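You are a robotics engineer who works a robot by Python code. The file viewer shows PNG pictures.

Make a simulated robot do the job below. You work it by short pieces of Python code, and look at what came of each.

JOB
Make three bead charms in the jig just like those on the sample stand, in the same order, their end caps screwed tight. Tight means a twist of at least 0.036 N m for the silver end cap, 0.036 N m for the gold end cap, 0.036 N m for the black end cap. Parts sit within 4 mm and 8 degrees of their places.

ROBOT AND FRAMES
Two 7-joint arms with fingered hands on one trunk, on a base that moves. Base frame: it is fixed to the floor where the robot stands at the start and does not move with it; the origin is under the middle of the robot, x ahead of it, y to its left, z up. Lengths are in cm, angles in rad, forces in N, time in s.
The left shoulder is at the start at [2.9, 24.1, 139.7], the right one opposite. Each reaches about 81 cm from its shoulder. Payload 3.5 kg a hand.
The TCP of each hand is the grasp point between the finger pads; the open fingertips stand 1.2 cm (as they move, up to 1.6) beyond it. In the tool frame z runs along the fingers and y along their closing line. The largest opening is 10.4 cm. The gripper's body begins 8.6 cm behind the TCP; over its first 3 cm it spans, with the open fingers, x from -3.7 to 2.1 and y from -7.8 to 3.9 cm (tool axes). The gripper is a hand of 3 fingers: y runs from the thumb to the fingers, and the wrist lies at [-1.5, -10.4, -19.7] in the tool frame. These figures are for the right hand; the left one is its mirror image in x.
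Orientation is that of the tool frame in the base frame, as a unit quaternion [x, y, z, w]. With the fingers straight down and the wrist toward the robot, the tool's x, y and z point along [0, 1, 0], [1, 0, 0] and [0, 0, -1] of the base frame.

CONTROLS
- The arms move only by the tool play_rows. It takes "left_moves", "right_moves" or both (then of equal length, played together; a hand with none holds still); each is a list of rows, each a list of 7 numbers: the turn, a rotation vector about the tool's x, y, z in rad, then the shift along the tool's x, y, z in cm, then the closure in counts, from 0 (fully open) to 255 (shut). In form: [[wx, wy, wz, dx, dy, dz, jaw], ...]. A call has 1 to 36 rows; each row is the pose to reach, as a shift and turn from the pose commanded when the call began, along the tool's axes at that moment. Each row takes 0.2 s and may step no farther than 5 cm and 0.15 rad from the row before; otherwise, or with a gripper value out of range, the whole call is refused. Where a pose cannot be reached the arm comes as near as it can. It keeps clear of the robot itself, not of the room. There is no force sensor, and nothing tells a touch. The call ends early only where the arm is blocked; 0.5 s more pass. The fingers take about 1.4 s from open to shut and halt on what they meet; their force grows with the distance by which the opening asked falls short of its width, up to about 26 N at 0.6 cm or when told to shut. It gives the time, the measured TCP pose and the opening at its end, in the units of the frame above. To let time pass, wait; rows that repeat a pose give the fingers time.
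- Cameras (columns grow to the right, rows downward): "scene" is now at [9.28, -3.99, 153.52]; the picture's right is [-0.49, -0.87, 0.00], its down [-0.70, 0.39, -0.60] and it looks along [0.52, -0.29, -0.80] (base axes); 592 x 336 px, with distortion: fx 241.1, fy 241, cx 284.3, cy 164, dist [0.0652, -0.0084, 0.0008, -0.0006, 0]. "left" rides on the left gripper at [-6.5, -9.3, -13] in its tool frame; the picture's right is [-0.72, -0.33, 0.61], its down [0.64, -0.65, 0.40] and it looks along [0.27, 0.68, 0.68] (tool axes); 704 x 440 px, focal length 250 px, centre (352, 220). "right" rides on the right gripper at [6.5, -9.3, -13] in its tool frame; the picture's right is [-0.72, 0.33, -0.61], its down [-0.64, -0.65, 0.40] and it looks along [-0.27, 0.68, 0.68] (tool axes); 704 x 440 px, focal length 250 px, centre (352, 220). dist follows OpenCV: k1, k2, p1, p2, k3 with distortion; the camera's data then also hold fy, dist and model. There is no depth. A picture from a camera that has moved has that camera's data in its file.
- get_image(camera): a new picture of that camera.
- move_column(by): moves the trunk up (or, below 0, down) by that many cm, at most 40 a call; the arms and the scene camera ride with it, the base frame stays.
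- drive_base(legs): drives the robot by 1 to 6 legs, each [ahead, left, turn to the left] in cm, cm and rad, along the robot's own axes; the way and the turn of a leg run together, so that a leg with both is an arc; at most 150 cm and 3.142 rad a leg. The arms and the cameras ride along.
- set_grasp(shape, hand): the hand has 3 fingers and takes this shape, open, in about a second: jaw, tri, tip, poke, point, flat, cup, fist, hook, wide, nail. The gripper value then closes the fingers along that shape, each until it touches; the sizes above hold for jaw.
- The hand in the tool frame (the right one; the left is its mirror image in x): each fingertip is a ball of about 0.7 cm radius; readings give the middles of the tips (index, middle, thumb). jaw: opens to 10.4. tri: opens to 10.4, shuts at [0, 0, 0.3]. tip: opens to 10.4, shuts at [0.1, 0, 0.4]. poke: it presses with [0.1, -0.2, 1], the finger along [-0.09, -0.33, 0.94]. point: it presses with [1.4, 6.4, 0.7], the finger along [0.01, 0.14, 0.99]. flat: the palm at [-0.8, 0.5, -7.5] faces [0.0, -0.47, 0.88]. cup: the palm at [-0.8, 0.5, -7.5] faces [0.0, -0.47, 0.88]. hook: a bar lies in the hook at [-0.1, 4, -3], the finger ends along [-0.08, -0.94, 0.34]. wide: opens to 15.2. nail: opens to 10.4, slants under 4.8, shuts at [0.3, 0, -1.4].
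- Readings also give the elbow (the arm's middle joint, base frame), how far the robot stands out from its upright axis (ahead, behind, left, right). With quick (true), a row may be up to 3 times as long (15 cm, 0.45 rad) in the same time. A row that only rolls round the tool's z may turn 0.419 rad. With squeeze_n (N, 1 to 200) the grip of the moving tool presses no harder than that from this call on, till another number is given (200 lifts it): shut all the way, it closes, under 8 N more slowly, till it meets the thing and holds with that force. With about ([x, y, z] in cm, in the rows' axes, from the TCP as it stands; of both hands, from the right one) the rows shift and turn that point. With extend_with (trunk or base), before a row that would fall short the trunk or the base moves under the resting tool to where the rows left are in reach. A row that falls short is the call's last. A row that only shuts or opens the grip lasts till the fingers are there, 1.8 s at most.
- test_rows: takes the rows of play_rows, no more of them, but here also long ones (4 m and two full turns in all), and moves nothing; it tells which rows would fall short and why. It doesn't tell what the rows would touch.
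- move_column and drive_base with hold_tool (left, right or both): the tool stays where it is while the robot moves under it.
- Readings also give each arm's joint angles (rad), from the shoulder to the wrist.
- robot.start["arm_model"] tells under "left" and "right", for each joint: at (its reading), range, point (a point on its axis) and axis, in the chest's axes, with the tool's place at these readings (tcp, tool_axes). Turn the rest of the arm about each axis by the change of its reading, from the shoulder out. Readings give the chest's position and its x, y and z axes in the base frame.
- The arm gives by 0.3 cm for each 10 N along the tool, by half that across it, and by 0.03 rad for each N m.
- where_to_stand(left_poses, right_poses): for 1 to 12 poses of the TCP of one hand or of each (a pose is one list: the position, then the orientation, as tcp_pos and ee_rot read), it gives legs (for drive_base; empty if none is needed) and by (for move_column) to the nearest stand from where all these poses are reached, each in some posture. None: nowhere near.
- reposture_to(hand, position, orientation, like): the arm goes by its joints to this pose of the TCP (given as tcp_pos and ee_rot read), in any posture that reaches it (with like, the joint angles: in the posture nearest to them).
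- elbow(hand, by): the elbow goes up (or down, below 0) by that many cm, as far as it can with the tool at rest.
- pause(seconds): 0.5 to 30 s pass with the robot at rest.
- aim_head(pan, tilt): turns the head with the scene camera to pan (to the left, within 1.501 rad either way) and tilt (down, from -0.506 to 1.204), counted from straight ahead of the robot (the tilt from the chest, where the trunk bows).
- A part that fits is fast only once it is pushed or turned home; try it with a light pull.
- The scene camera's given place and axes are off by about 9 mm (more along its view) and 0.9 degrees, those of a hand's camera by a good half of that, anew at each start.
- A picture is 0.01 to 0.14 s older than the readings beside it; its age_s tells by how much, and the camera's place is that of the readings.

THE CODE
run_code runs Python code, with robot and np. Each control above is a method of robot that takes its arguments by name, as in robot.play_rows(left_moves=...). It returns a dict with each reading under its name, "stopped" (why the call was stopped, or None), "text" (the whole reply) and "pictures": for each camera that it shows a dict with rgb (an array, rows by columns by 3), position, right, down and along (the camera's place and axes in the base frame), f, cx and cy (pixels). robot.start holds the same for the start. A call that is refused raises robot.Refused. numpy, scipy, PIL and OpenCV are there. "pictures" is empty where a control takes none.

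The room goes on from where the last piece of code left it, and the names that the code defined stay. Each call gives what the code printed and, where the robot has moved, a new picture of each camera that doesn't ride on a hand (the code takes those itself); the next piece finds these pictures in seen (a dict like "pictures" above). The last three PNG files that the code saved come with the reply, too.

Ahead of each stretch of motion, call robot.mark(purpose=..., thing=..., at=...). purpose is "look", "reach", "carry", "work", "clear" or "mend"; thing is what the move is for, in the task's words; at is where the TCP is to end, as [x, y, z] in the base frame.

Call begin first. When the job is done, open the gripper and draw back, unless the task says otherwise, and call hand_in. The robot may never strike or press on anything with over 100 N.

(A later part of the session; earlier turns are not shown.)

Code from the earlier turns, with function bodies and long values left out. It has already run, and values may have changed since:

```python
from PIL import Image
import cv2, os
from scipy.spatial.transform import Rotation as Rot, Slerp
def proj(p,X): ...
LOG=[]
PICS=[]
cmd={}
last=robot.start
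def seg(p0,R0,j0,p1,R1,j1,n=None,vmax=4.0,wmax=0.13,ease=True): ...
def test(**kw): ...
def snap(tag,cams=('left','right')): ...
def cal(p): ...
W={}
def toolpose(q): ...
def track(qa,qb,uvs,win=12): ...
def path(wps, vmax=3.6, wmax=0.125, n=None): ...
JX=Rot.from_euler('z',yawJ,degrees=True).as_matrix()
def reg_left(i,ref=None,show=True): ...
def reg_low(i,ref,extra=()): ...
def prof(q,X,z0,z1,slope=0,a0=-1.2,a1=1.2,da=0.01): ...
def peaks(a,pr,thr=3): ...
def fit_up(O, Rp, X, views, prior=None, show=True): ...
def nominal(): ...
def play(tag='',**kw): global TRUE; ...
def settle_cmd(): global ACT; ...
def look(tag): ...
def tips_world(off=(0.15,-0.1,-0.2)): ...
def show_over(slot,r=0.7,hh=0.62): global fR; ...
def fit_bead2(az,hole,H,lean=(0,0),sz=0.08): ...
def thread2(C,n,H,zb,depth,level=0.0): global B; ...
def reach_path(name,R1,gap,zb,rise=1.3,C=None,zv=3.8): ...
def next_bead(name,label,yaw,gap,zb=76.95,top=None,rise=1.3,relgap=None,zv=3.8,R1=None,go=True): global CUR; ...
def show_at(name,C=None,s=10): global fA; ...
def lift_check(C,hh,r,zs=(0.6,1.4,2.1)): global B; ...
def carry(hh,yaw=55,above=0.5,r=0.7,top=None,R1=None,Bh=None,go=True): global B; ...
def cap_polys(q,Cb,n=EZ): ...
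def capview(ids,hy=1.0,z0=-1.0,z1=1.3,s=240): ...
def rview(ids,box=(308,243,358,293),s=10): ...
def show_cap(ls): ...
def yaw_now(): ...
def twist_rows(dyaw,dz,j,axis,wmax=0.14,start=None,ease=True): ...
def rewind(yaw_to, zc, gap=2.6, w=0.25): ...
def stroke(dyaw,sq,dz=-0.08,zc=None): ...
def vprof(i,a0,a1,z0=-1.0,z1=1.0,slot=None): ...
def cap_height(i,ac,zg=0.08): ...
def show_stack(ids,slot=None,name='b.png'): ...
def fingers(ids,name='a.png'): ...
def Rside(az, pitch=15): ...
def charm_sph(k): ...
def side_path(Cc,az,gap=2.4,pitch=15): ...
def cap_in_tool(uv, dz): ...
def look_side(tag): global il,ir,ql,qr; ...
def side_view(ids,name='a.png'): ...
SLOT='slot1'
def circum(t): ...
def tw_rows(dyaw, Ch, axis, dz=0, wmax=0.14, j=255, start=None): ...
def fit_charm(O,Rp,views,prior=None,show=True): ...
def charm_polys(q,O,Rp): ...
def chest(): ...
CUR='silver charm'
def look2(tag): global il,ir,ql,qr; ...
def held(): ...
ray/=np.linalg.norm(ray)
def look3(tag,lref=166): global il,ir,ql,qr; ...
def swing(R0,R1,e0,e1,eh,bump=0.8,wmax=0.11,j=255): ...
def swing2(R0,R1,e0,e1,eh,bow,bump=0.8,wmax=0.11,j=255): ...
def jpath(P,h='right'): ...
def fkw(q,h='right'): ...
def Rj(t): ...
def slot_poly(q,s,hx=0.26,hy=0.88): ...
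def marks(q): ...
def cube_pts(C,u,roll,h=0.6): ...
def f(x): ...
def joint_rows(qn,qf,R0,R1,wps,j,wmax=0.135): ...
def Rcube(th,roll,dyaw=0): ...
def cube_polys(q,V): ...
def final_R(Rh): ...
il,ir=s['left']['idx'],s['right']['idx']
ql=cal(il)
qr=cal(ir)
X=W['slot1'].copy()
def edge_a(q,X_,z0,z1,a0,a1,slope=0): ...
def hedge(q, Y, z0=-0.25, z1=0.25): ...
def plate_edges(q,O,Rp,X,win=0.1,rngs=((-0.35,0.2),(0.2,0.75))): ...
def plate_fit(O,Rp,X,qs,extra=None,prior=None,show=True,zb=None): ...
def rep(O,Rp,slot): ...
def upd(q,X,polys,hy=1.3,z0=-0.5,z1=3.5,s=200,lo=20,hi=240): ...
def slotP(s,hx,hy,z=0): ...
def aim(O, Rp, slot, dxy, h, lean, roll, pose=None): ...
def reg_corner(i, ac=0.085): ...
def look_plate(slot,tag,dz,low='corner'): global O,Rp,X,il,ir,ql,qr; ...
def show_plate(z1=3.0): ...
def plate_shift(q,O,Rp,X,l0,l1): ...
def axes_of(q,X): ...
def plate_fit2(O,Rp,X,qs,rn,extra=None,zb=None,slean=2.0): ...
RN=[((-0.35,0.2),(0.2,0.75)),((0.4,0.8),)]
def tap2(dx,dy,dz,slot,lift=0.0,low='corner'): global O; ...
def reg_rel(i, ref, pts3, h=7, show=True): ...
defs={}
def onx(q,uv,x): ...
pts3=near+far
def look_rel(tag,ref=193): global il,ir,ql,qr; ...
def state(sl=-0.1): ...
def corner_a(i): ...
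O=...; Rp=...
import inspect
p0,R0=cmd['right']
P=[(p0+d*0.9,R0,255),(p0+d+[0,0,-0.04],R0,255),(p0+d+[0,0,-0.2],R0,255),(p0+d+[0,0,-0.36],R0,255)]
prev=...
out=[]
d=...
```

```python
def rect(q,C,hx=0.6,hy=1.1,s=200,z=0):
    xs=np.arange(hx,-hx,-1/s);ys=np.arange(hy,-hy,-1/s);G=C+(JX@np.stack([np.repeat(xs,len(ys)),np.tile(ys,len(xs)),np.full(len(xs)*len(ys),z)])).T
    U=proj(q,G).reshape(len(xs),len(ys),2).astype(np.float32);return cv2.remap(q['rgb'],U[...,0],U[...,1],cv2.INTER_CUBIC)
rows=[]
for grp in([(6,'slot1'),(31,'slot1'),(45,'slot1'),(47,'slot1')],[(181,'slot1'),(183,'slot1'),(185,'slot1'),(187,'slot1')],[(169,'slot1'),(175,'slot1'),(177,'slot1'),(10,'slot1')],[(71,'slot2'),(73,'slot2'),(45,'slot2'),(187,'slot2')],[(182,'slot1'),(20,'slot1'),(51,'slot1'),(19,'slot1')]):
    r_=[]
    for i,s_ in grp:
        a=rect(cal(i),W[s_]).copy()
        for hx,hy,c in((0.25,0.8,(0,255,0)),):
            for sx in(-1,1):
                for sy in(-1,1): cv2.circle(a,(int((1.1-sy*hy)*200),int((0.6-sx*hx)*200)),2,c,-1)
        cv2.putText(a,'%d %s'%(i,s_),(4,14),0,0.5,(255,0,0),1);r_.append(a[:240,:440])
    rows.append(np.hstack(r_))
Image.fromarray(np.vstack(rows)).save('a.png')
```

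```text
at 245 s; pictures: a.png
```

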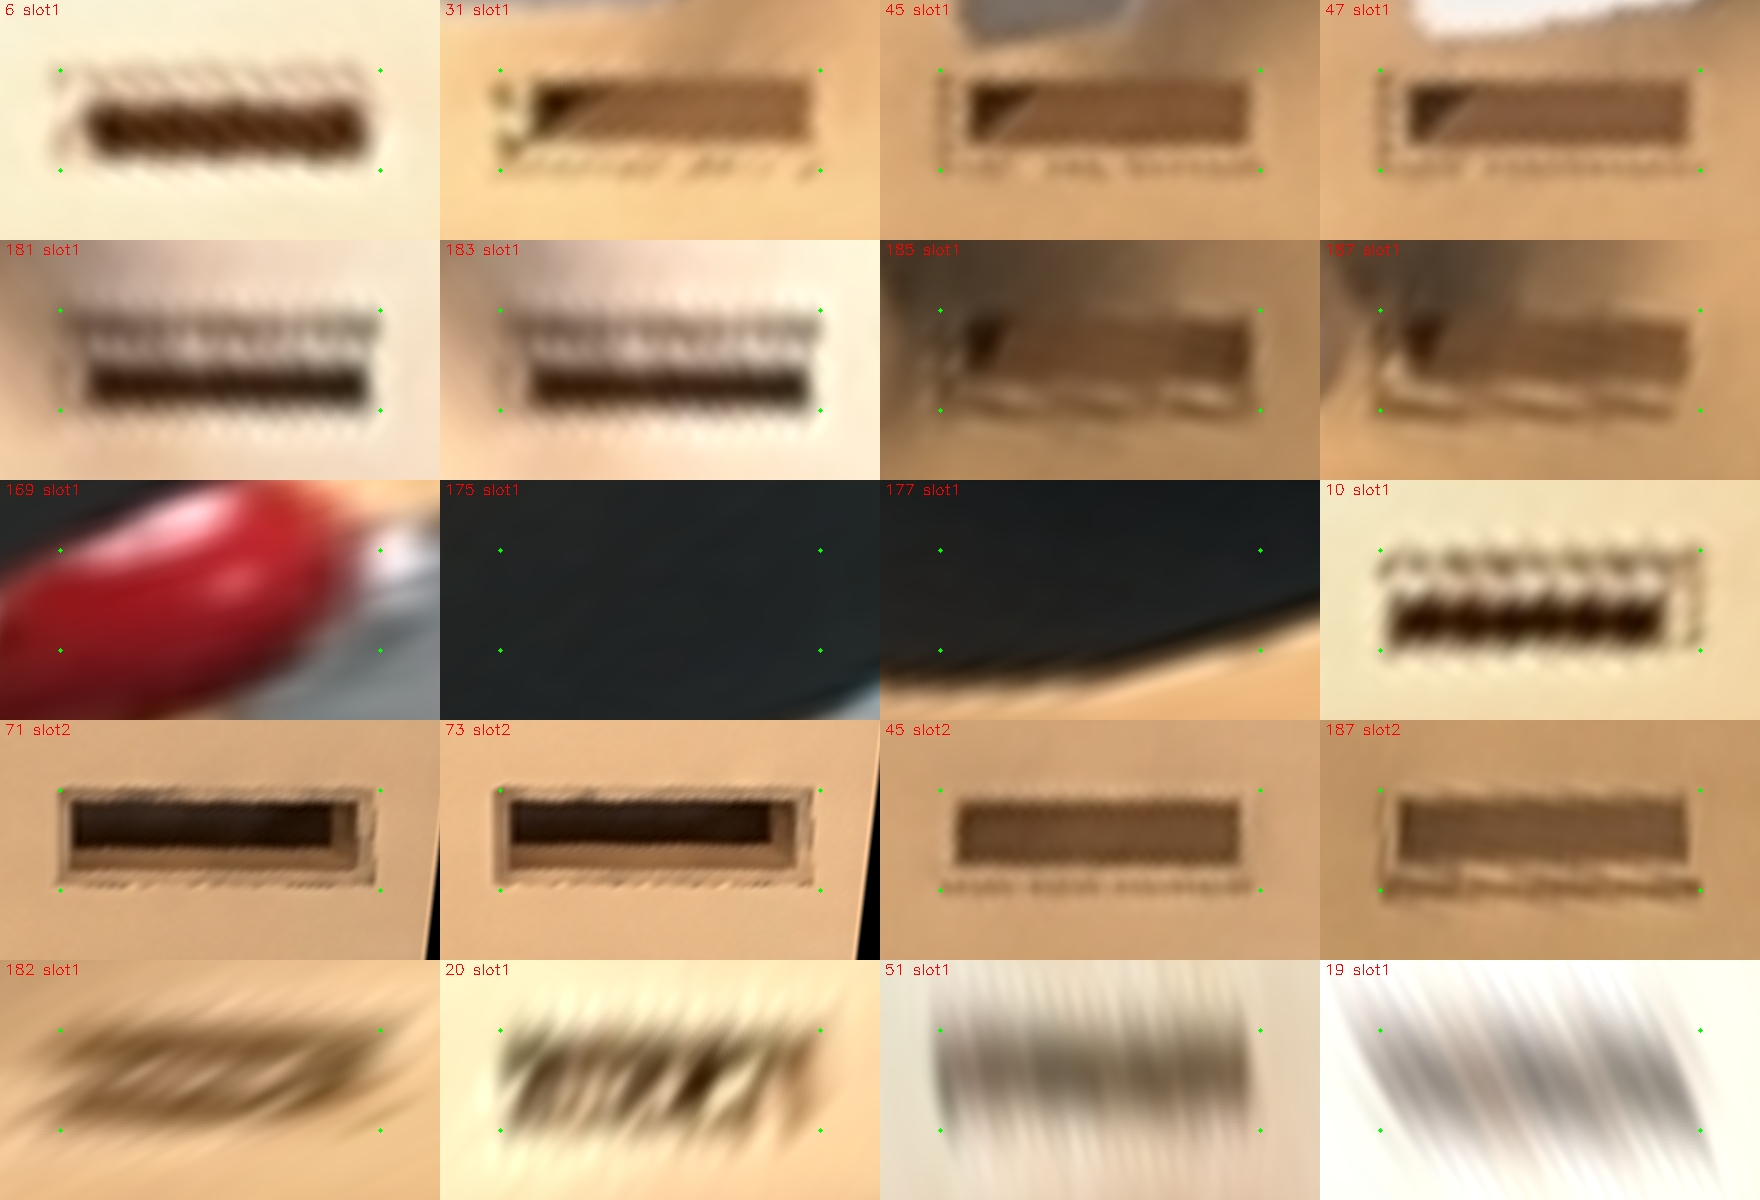

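```python
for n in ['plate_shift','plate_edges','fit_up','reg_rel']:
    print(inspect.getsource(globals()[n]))
print([peaks(*prof(ql,X,z0,z1,-0.1,-1.6,1.0),thr=14) for z0,z1 in((8.1,8.5),)])
print([peaks(*prof(qr,X,z0,z1,0.0,-1.2,1.2),thr=14) for z0,z1 in((1.2,1.5),(2.4,2.6),(5.2,5.5))])
O,Rp=plate_fit2(X+[0,0,0.7],Rp.copy(),X,[ql,qr],RN,extra=[[('rod',-0.39,8.5,0.03)],[]],zb=0.0,slean=2);rep(O,Rp,SLOT);show_plate()
```

```text
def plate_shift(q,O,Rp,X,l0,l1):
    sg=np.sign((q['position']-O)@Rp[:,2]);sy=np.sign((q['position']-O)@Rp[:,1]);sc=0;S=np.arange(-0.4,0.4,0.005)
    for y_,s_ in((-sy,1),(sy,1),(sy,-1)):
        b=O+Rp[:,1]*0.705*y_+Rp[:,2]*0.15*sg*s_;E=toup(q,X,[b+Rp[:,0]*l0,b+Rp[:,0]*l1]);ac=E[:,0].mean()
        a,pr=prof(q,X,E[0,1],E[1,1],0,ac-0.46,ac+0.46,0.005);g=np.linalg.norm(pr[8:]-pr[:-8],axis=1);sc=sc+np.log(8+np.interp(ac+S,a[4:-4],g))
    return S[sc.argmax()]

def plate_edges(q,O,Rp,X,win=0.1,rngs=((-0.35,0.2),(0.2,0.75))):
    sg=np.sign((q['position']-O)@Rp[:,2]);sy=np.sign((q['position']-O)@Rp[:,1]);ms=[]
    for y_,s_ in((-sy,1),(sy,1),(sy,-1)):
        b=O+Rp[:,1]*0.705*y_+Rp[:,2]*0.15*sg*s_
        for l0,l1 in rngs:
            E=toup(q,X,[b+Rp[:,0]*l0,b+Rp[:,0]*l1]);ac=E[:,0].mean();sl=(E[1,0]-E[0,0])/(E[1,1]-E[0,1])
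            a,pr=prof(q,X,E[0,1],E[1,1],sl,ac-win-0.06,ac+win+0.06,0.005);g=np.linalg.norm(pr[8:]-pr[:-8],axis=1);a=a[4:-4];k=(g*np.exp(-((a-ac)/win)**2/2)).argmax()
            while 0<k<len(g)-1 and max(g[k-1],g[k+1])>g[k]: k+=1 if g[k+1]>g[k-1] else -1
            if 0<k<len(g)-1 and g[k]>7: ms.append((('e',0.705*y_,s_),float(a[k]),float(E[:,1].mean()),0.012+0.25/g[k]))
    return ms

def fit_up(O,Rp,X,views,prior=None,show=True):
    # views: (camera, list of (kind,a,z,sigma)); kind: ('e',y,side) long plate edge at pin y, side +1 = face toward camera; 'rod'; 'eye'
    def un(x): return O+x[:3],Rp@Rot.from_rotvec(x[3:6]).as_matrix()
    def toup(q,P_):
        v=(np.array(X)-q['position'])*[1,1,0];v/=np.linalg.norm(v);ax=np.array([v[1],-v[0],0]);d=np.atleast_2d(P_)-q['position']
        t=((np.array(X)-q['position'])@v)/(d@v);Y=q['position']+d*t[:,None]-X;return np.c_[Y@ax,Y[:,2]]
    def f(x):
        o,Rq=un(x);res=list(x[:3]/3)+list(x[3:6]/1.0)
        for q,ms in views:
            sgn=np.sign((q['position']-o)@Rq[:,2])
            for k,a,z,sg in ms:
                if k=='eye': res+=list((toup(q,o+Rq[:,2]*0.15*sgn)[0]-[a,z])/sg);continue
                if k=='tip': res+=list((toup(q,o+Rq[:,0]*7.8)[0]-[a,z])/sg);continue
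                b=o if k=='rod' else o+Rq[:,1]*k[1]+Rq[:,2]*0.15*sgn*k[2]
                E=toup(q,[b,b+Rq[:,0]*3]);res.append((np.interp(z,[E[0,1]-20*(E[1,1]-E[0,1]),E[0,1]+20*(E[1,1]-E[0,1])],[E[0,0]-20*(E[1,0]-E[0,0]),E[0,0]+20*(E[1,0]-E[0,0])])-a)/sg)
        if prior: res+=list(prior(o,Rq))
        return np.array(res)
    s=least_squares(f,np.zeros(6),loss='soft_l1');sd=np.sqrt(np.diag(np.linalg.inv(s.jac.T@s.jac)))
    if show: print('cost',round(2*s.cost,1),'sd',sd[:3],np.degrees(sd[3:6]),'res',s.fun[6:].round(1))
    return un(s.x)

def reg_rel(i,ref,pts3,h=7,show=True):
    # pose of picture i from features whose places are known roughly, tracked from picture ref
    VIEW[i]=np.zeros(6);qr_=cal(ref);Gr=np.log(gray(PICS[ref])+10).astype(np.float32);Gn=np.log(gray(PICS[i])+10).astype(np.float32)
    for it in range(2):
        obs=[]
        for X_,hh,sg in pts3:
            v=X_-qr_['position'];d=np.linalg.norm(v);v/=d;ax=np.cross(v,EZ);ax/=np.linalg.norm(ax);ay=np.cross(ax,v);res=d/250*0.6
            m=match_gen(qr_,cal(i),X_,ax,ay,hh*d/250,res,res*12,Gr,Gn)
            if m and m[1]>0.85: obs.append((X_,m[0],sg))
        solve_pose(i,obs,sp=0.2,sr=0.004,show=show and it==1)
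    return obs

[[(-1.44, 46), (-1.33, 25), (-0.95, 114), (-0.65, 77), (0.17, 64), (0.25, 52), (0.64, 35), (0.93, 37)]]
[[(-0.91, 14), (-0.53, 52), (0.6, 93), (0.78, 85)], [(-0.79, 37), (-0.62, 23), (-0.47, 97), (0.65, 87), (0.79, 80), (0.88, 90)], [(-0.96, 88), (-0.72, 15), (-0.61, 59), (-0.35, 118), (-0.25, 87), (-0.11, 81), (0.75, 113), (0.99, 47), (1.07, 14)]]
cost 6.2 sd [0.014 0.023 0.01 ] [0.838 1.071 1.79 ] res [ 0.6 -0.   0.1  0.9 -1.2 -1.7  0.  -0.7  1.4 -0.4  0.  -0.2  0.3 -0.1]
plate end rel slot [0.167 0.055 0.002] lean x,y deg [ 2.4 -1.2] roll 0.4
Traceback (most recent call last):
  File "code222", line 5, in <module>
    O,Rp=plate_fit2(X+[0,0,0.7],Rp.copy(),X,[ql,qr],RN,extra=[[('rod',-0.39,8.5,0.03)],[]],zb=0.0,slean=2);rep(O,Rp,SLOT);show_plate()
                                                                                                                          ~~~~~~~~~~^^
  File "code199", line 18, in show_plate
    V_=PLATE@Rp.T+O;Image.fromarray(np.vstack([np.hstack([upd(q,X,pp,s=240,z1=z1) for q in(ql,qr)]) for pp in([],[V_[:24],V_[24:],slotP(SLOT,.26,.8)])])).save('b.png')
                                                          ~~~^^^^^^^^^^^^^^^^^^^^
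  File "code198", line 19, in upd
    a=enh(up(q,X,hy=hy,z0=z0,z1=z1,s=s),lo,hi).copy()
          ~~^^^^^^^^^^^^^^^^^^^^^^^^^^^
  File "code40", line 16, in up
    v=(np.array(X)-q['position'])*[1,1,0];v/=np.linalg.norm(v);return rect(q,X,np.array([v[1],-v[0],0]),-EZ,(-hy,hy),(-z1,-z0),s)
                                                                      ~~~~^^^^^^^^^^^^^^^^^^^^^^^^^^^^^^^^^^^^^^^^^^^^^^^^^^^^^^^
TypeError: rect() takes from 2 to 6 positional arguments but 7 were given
at 245 s; pictures: none, as the robot has not moved
```

```python
import linecache
exec(defs['rect'],globals())
p0,R0=cmd['right'];d=JX@np.array([-0.155,-0.03,0]);ip=ir;ipl=il
P=[(p0+[0,0,0.35],R0,255),(p0+d*0.5+[0,0,0.7],R0,255),(p0+d+[0,0,0.75],R0,255),(p0+d+[0,0,0.6],R0,255),(p0+d+[0,0,0.4],R0,255),(p0+d+[0,0,0.28],R0,255)]
robot.mark(purpose='mend',thing=CUR,at=[float(v) for v in P[-1][0]]);play('hover',right=P);look_rel('hover');state(-0.1)
print([peaks(*prof(ql,X,z0,z1,-0.0,-1.6,1.0),thr=14) for z0,z1 in((8.3,8.7),)])
```

```text
hover right t 246.6 pos [ 50.3  -21.89  81.37] err [-0.062 -0.153 -0.042] roterr [ 0.003 -0.007 -0.002] gap 0.72 q [1.061, 0.712, -2.082, 2.002, -1.281, -1.36, 0.515]
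reg 216 left 20 med 0.12 max 0.28 [0.019 0.006 0.007] [ 0.134 -0.284  0.172]
reg 217 right 11 med 0.15 max 1.37 [ 0.001 -0.016 -0.059] [0.485 1.742 0.798]
216 217 [[0.32, 0.95, -1.45], [-0.88, -0.27, -5.89], [0.27, -1.33, -1.49]] hand moved [-0.315 -0.1    0.153]
in hand px: red, thumb, index [[-1.5, -2.05, 0.92], [-1.35, -0.88, 0.96], [0.55, -0.43, 0.99]]
[[(-0.38, 92), (-0.11, 36), (0.47, 100), (0.59, 24)], [(-0.41, 26), (-0.34, 41), (-0.13, 34), (0.48, 47)]]
left, z 0.6 moved a,z [[-1.189  7.43 ]] 0.45
[[(-1.44, 71), (-1.34, 56), (-1.26, 26), (-1.07, 15), (-0.98, 22), (-0.91, 31), (-0.45, 107), (-0.11, 71), (0.1, 17), (0.21, 18), (0.36, 16), (0.65, 32), (0.91, 15)]]
at 247 s; pictures: scene, b.png, a.png
```

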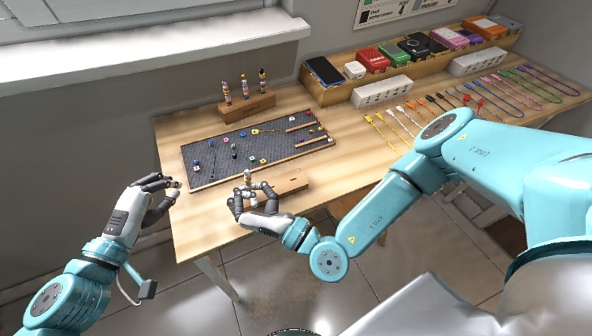

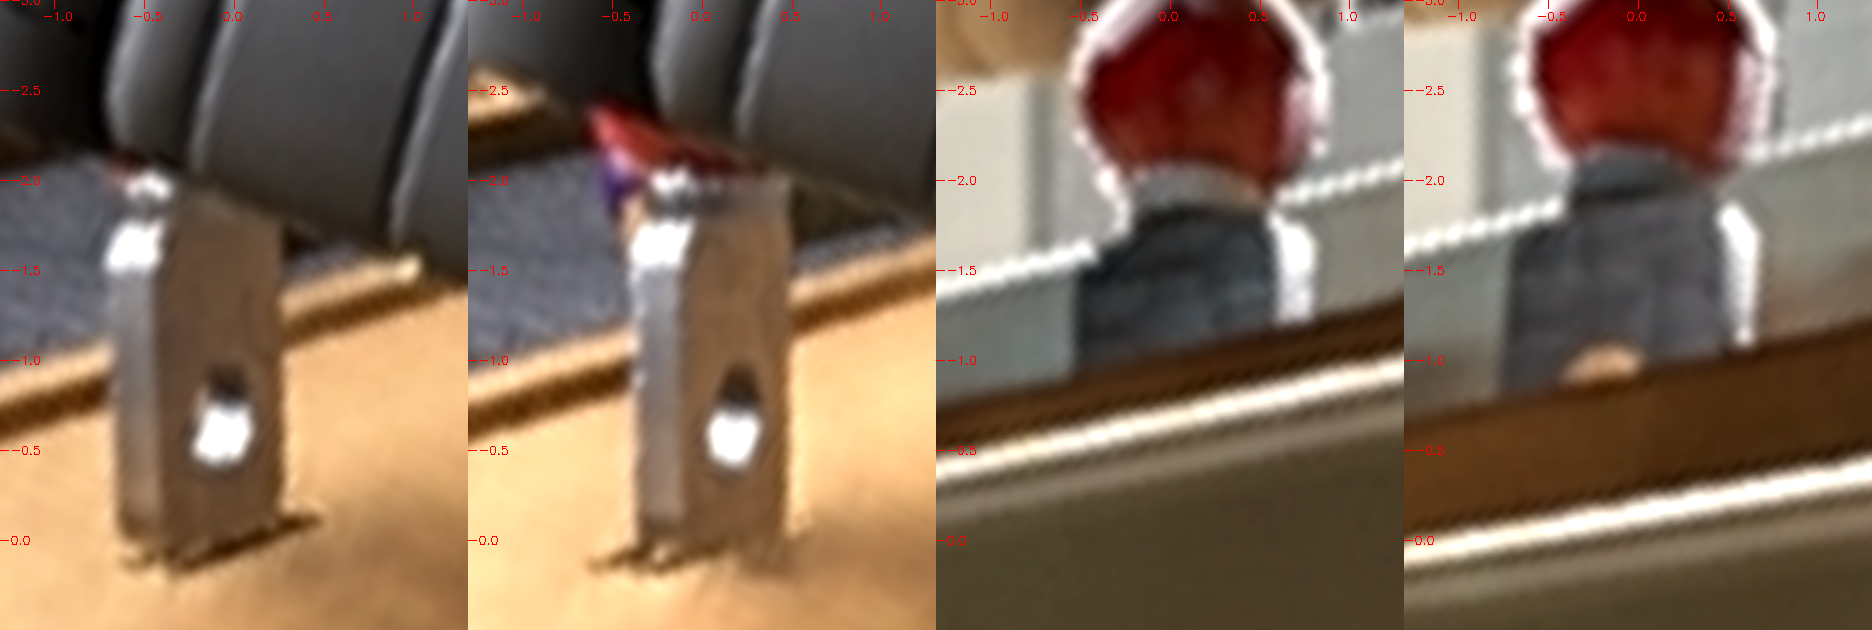

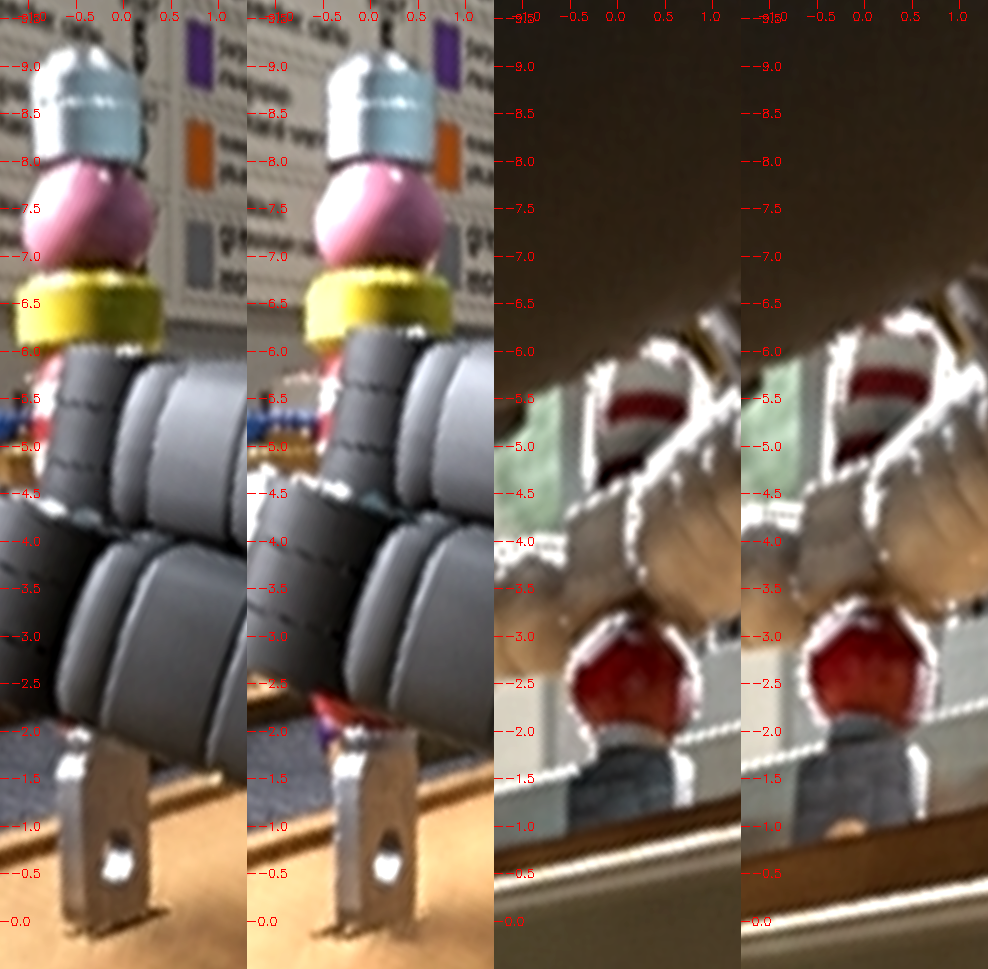

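```python
O,Rp=plate_fit2(X+[0,0,0.7],Rot.from_rotvec([0,0,np.radians(-3)]).as_matrix()@Rp,X,[ql,qr],RN,extra=[[('rod',0.11,8.5,0.03)],[]],zb=0.06,slean=2);rep(O,Rp,SLOT);show_plate()
print(qr['position'],cal(21)['position'],cal(193)['position'],[ (np.round(p[0],1),p[1],p[2]) for p in pts3])
```

```text
cost 7.8 sd [0.017 0.025 0.01 ] [1.204 1.07  1.906] res [ 0.8 -0.3  0.6 -2.2  0.5 -0.3  0.1  0.7 -0.9  0.   0.2 -0.9  1.7]
plate end rel slot [-0.107  0.048  0.061] lean x,y deg [ 0.8 -1.8] roll 2.7
[ 36.532 -28.152  73.528] [ 34.903 -27.619  79.638] [ 37.029 -28.935  73.9  ] [(array([ 47.1, -18.3,  77.4]), 3.5, 0.15), (array([56.1, -7.7, 79.7]), 7, 0.2), (array([56.6, -8.1, 83.2]), 7, 0.2), (array([54.5, -6.1, 79.8]), 7, 0.2), (array([52.1, -3.6, 80.8]), 7, 0.2), (array([56.8, -7.6, 85.7]), 7, 0.2), (array([40.6, -1.3, 82.2]), 7, 0.2), (array([45.8,  3.6, 84.7]), 7, 0.2), (array([42. ,  5.7, 84.3]), 7, 0.2), (array([500. ,   8.5, 478.7]), 7, 0.2), (array([500. ,  32.8, 439. ]), 7, 0.2), (array([500. ,   9.4, 389.9]), 7, 0.2), (array([500. ,   8.4, 441.4]), 7, 0.2), (array([500. ,  33.6, 477.3]), 7, 0.2), (array([500. , -40. , 330.3]), 7, 0.2), (array([500. , -59.8, 331.4]), 7, 0.2), (array([500. , -29.4, 295.9]), 7, 0.2), (array([500. ,  -8.1, 328.6]), 7, 0.2)]
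at 247 s; pictures: b.png
```

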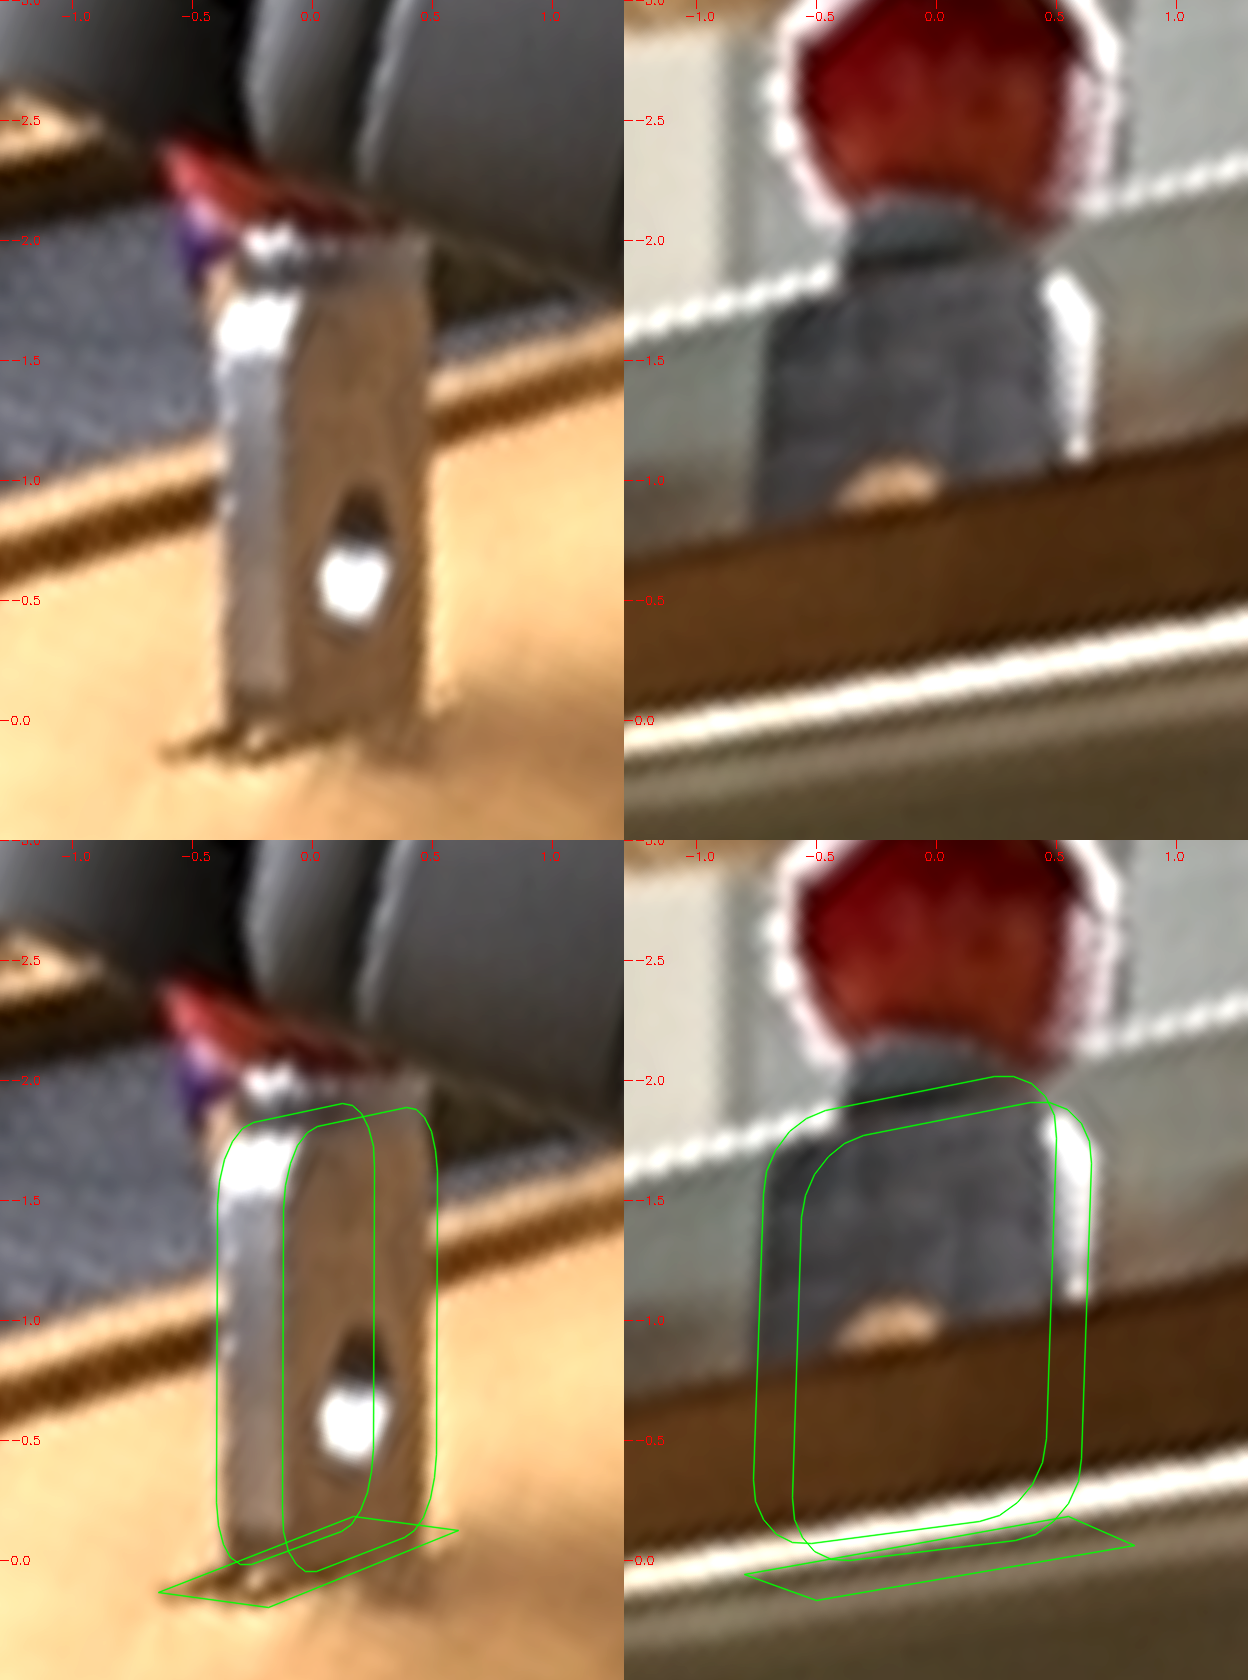

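```python
p0,R0=cmd['right'];ip=ir;ipl=il
w1=aim(O,Rp,SLOT,(-0.45,0.03),0.65,(-9,-0.8),1.5);w2=aim(O,Rp,SLOT,(-0.75,0.02),0.82,(-21,-1.8),3.3);w3=aim(O,Rp,SLOT,(-0.40,0.02),0.44,(-21,-1.8),3.3)
P=path([(p0,R0,255),(*w1,255),(*w2,255)],wmax=0.09)+seg(*w2,255,*w3,255,n=2)
print(len(P));r=test(right=P)
if 'short' not in r['text'] or 'no row' in r['text'].lower():
    robot.mark(purpose='mend',thing=CUR,at=[float(v) for v in P[-1][0]]);play('tilt',right=P)
    dR=P[-1][1]@R0.T;O=P[-1][0]+dR@(O-p0);Rp=dR@Rp;rep(O,Rp,SLOT)
    s=snap('tilt');il,ir=s['left']['idx'],s['right']['idx'];reg_left(il)
    try: reg_low(ir,21)
    except Exception as e: print(e)
    ql,qr=cal(il),cal(ir);print(il,ir,last['right_fingertips'],qr['position']);show_plate()
    print('in hand px: red, thumb, index',track(PICS[ip],PICS[ir],np.array([[338,250.],[348,275],[361,243]]),7).round(2).tolist())
    Image.fromarray(np.hstack([PICS[il]['rgb'],PICS[ir]['rgb']])).save('a.png')
```

```text
8
every row is in reach
right fingertips at the last pose, as now bent (base frame): [[50.3, -20.6, 81.2], [46.1, -20.8, 83.5], [49.6, -22.8, 81.2]]
tilt right t 248.6 pos [ 51.39 -21.88  81.16] err [-0.011 -0.013  0.09 ] roterr [-0.003 -0.002 -0.004] gap 0.73 q [1.173, 0.771, -1.984, 2.225, -0.756, -1.237, 0.393]
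plate end rel slot [-0.4    0.02   0.441] lean x,y deg [21.2 -0.7] roll -1.0
reg 218 left 24 med 0.18 max 2.92 [0.002 0.032 0.007] [ 0.343  0.127 -0.732]
reg 219 right 8 med 0.1 max 0.22 [ 0.087  0.031 -0.006] [-1.071 -0.627  0.656]
218 219 [[0.32, 0.95, -1.45], [-0.88, -0.27, -5.89], [0.27, -1.33, -1.49]] [ 35.226 -27.357  78.766]
in hand px: red, thumb, index [[-2.05, 1.49, 0.54], [-1.03, -0.55, 0.91], [0.14, -0.43, 0.94]]
at 249 s; pictures: scene, b.png, a.png
```

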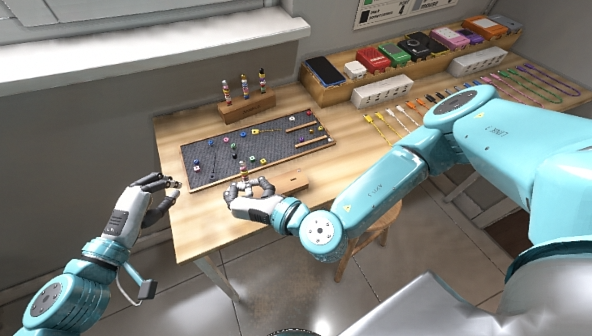

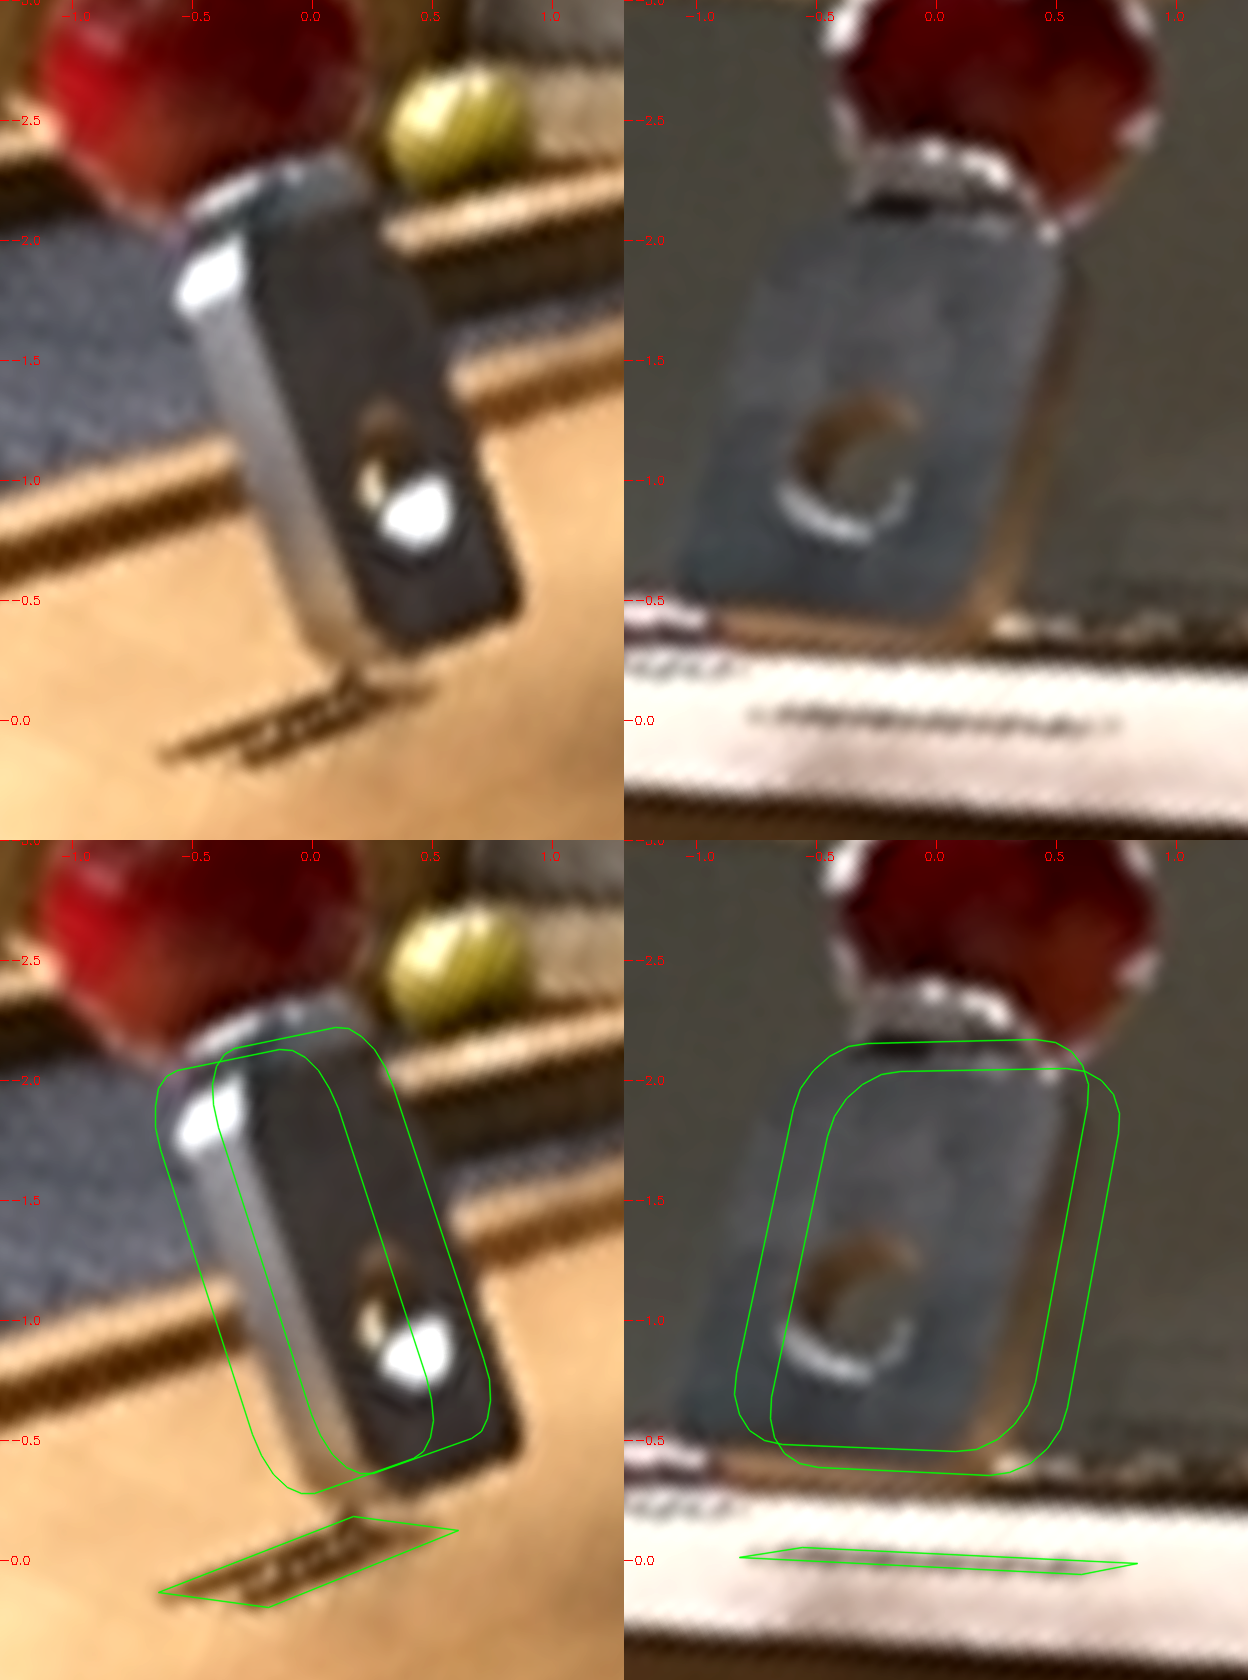

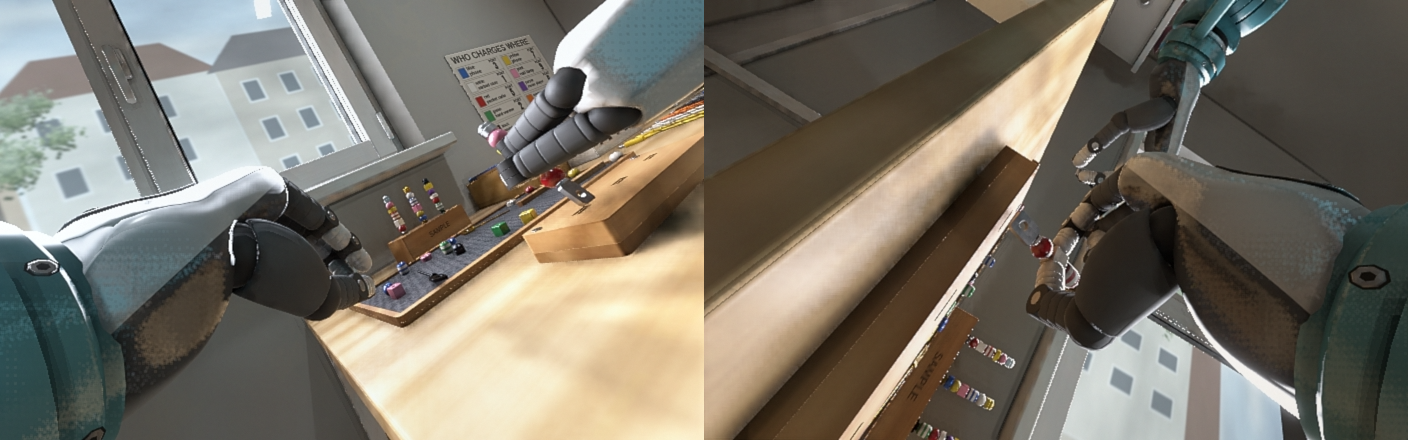

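```python
O1=O+JX@np.array([-0.22,0.1,-0.02]);RN2=[((-0.35,0.2),(0.2,0.85)),((-0.35,0.2),(0.2,0.85))]
def plate_fit3(O,Rp,X,qs,rn,extra,its=(0.1,0.06,0.04)):
    R0=Rp.copy();O0=O.copy()
    for it,w_ in enumerate(its):
        vs=[(q,plate_edges(q,O,Rp,X,win=w_,rngs=rn[k])+extra[k]) for k,q in enumerate(qs)]
        O,Rp=fit_up(O,Rp,X,vs,prior=lambda o,R_:[(o[2]-O0[2])/0.2]+list(np.degrees(Rot.from_matrix(R_@R0.T).as_rotvec())/[5,5,5]),show=it==len(its)-1)
    return O,Rp
O,Rp=plate_fit3(O1,Rp,X,[ql,qr],RN2,[[('eye',0.39,1.02,0.04)],[('eye',-0.38,1.05,0.025)]]);rep(O,Rp,SLOT);show_plate()
def lowedge(O,Rp,slot):
    b=O-0.7*Rp[:,0];n=Rp[:,2]*np.sign(Rp[:,2]@JX[:,0]);E=JX.T@(b+0.155*n-W[slot]);F=JX.T@(b-0.155*n-W[slot]);print('far edge',E.round(3),'near edge',F.round(3));return E
lowedge(O,Rp,SLOT)
```

```text
cost 3.5 sd [0.016 0.02  0.021] [0.718 1.855 2.543] res [ 0.1  0.1  0.2  0.4 -0.3 -0.6 -0.3 -0.6 -0.1 -0.3 -0.3  0.9  0.1 -0.4  0.8  0.8  0.3]
plate end rel slot [-0.675  0.173  0.369] lean x,y deg [25.2 -3.5] roll 2.3
far edge [-0.536  0.179  0.301] near edge [-0.815  0.167  0.437]
at 249 s; pictures: b.png
```

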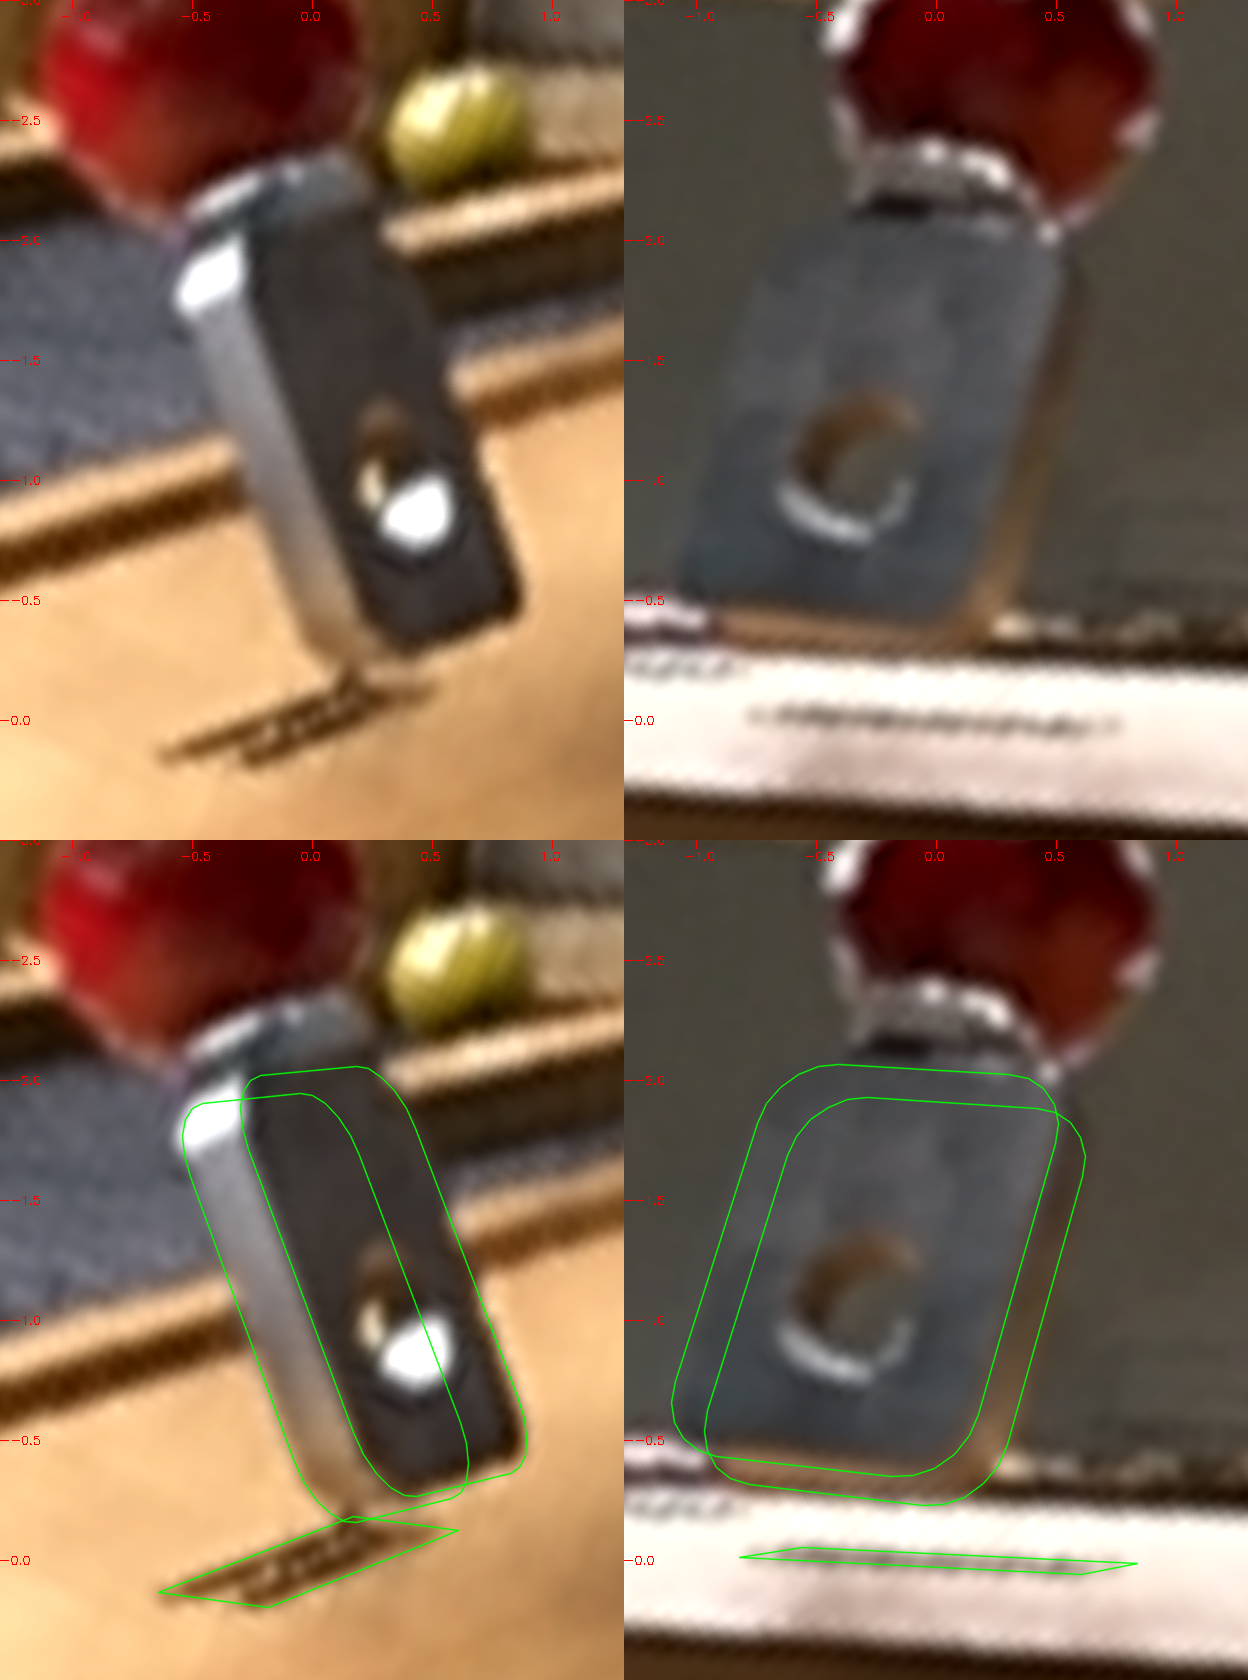

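```python
O=O+[0,0,0.045]
def glide(ds,tag='glide',purpose=None,j=255):
    global O,ip,ipl
    p0,R0=cmd['right'];ip=ir;ipl=il;P=[(p0+JX@np.array(d),R0,j) for d in ds]
    robot.mark(purpose=purpose or('mend' if 'charm' in CUR else 'carry'),thing=CUR,at=[float(v) for v in P[-1][0]]);play(tag,right=P);O=O+JX@np.array(ds[-1])
def look_low(tag,ref=21):
    global ql,qr,il,ir
    s=snap(tag);il,ir=s['left']['idx'],s['right']['idx'];reg_left(il);reg_low(ir,ref);ql,qr=cal(il),cal(ir);print(il,ir,last['right_fingertips'],'hand moved',(JX.T@(toolpose(ir)[0]-toolpose(ip)[0])).round(3))
def follow(Oa,Ra,i0s,i1s,pts=((0,0),(0.6,0),(1.2,0)),h=5):
    # new place of the plate from patches tracked in both cameras
    out=[]
    for l,y in pts:
        rs=[]
        for a,b in zip(i0s,i1s):
            Pp=Oa+Ra[:,0]*l+Ra[:,1]*y;u0=proj(cal(a),Pp);t=track(PICS[a],PICS[b],np.array([u0]),h)[0];rs.append((ray(cal(b),u0+t[:2]),t[2]))
        A=sum(np.eye(3)-np.outer(r[0][1],r[0][1]) for r in rs);b_=sum((np.eye(3)-np.outer(r[0][1],r[0][1]))@r[0][0] for r in rs);Q=np.linalg.solve(A,b_)
        print('l',l,'moved',(JX.T@(Q-Pp)).round(3),'ncc',[round(float(r[1]),2) for r in rs]);out.append(Q-Pp)
    return out
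Oa=O.copy();glide([(0.12,-0.08,-0.02),(0.32,-0.14,-0.11),(0.44,-0.15,-0.23)]);look_low('glide');show_plate();mv=follow(Oa,Rp,(ipl,ip),(il,ir))
```

```text
glide right t 249.6 pos [ 51.85 -22.    80.83] err [ 0.026  0.06  -0.01 ] roterr [-0.003 -0.002 -0.004] gap 0.73 q [1.176, 0.773, -1.979, 2.211, -0.754, -1.223, 0.401]
reg 220 left 24 med 0.14 max 3.38 [0.016 0.019 0.014] [ 0.15  -0.064 -0.346]
reg 221 right 8 med 0.14 max 0.18 [ 0.011 -0.075  0.038] [0.873 0.213 1.149]
220 221 [[0.32, 0.95, -1.45], [-0.88, -0.27, -5.89], [0.27, -1.33, -1.49]] hand moved [ 0.413 -0.081 -0.195]
l 0 moved [ 0.015 -0.317 -0.085] ncc [0.69, 0.99]
l 0.6 moved [nan nan nan] ncc [0.0, 0.93]
l 1.2 moved [nan nan nan] ncc [0.0, 0.99]
at 250 s; pictures: scene, b.png
```

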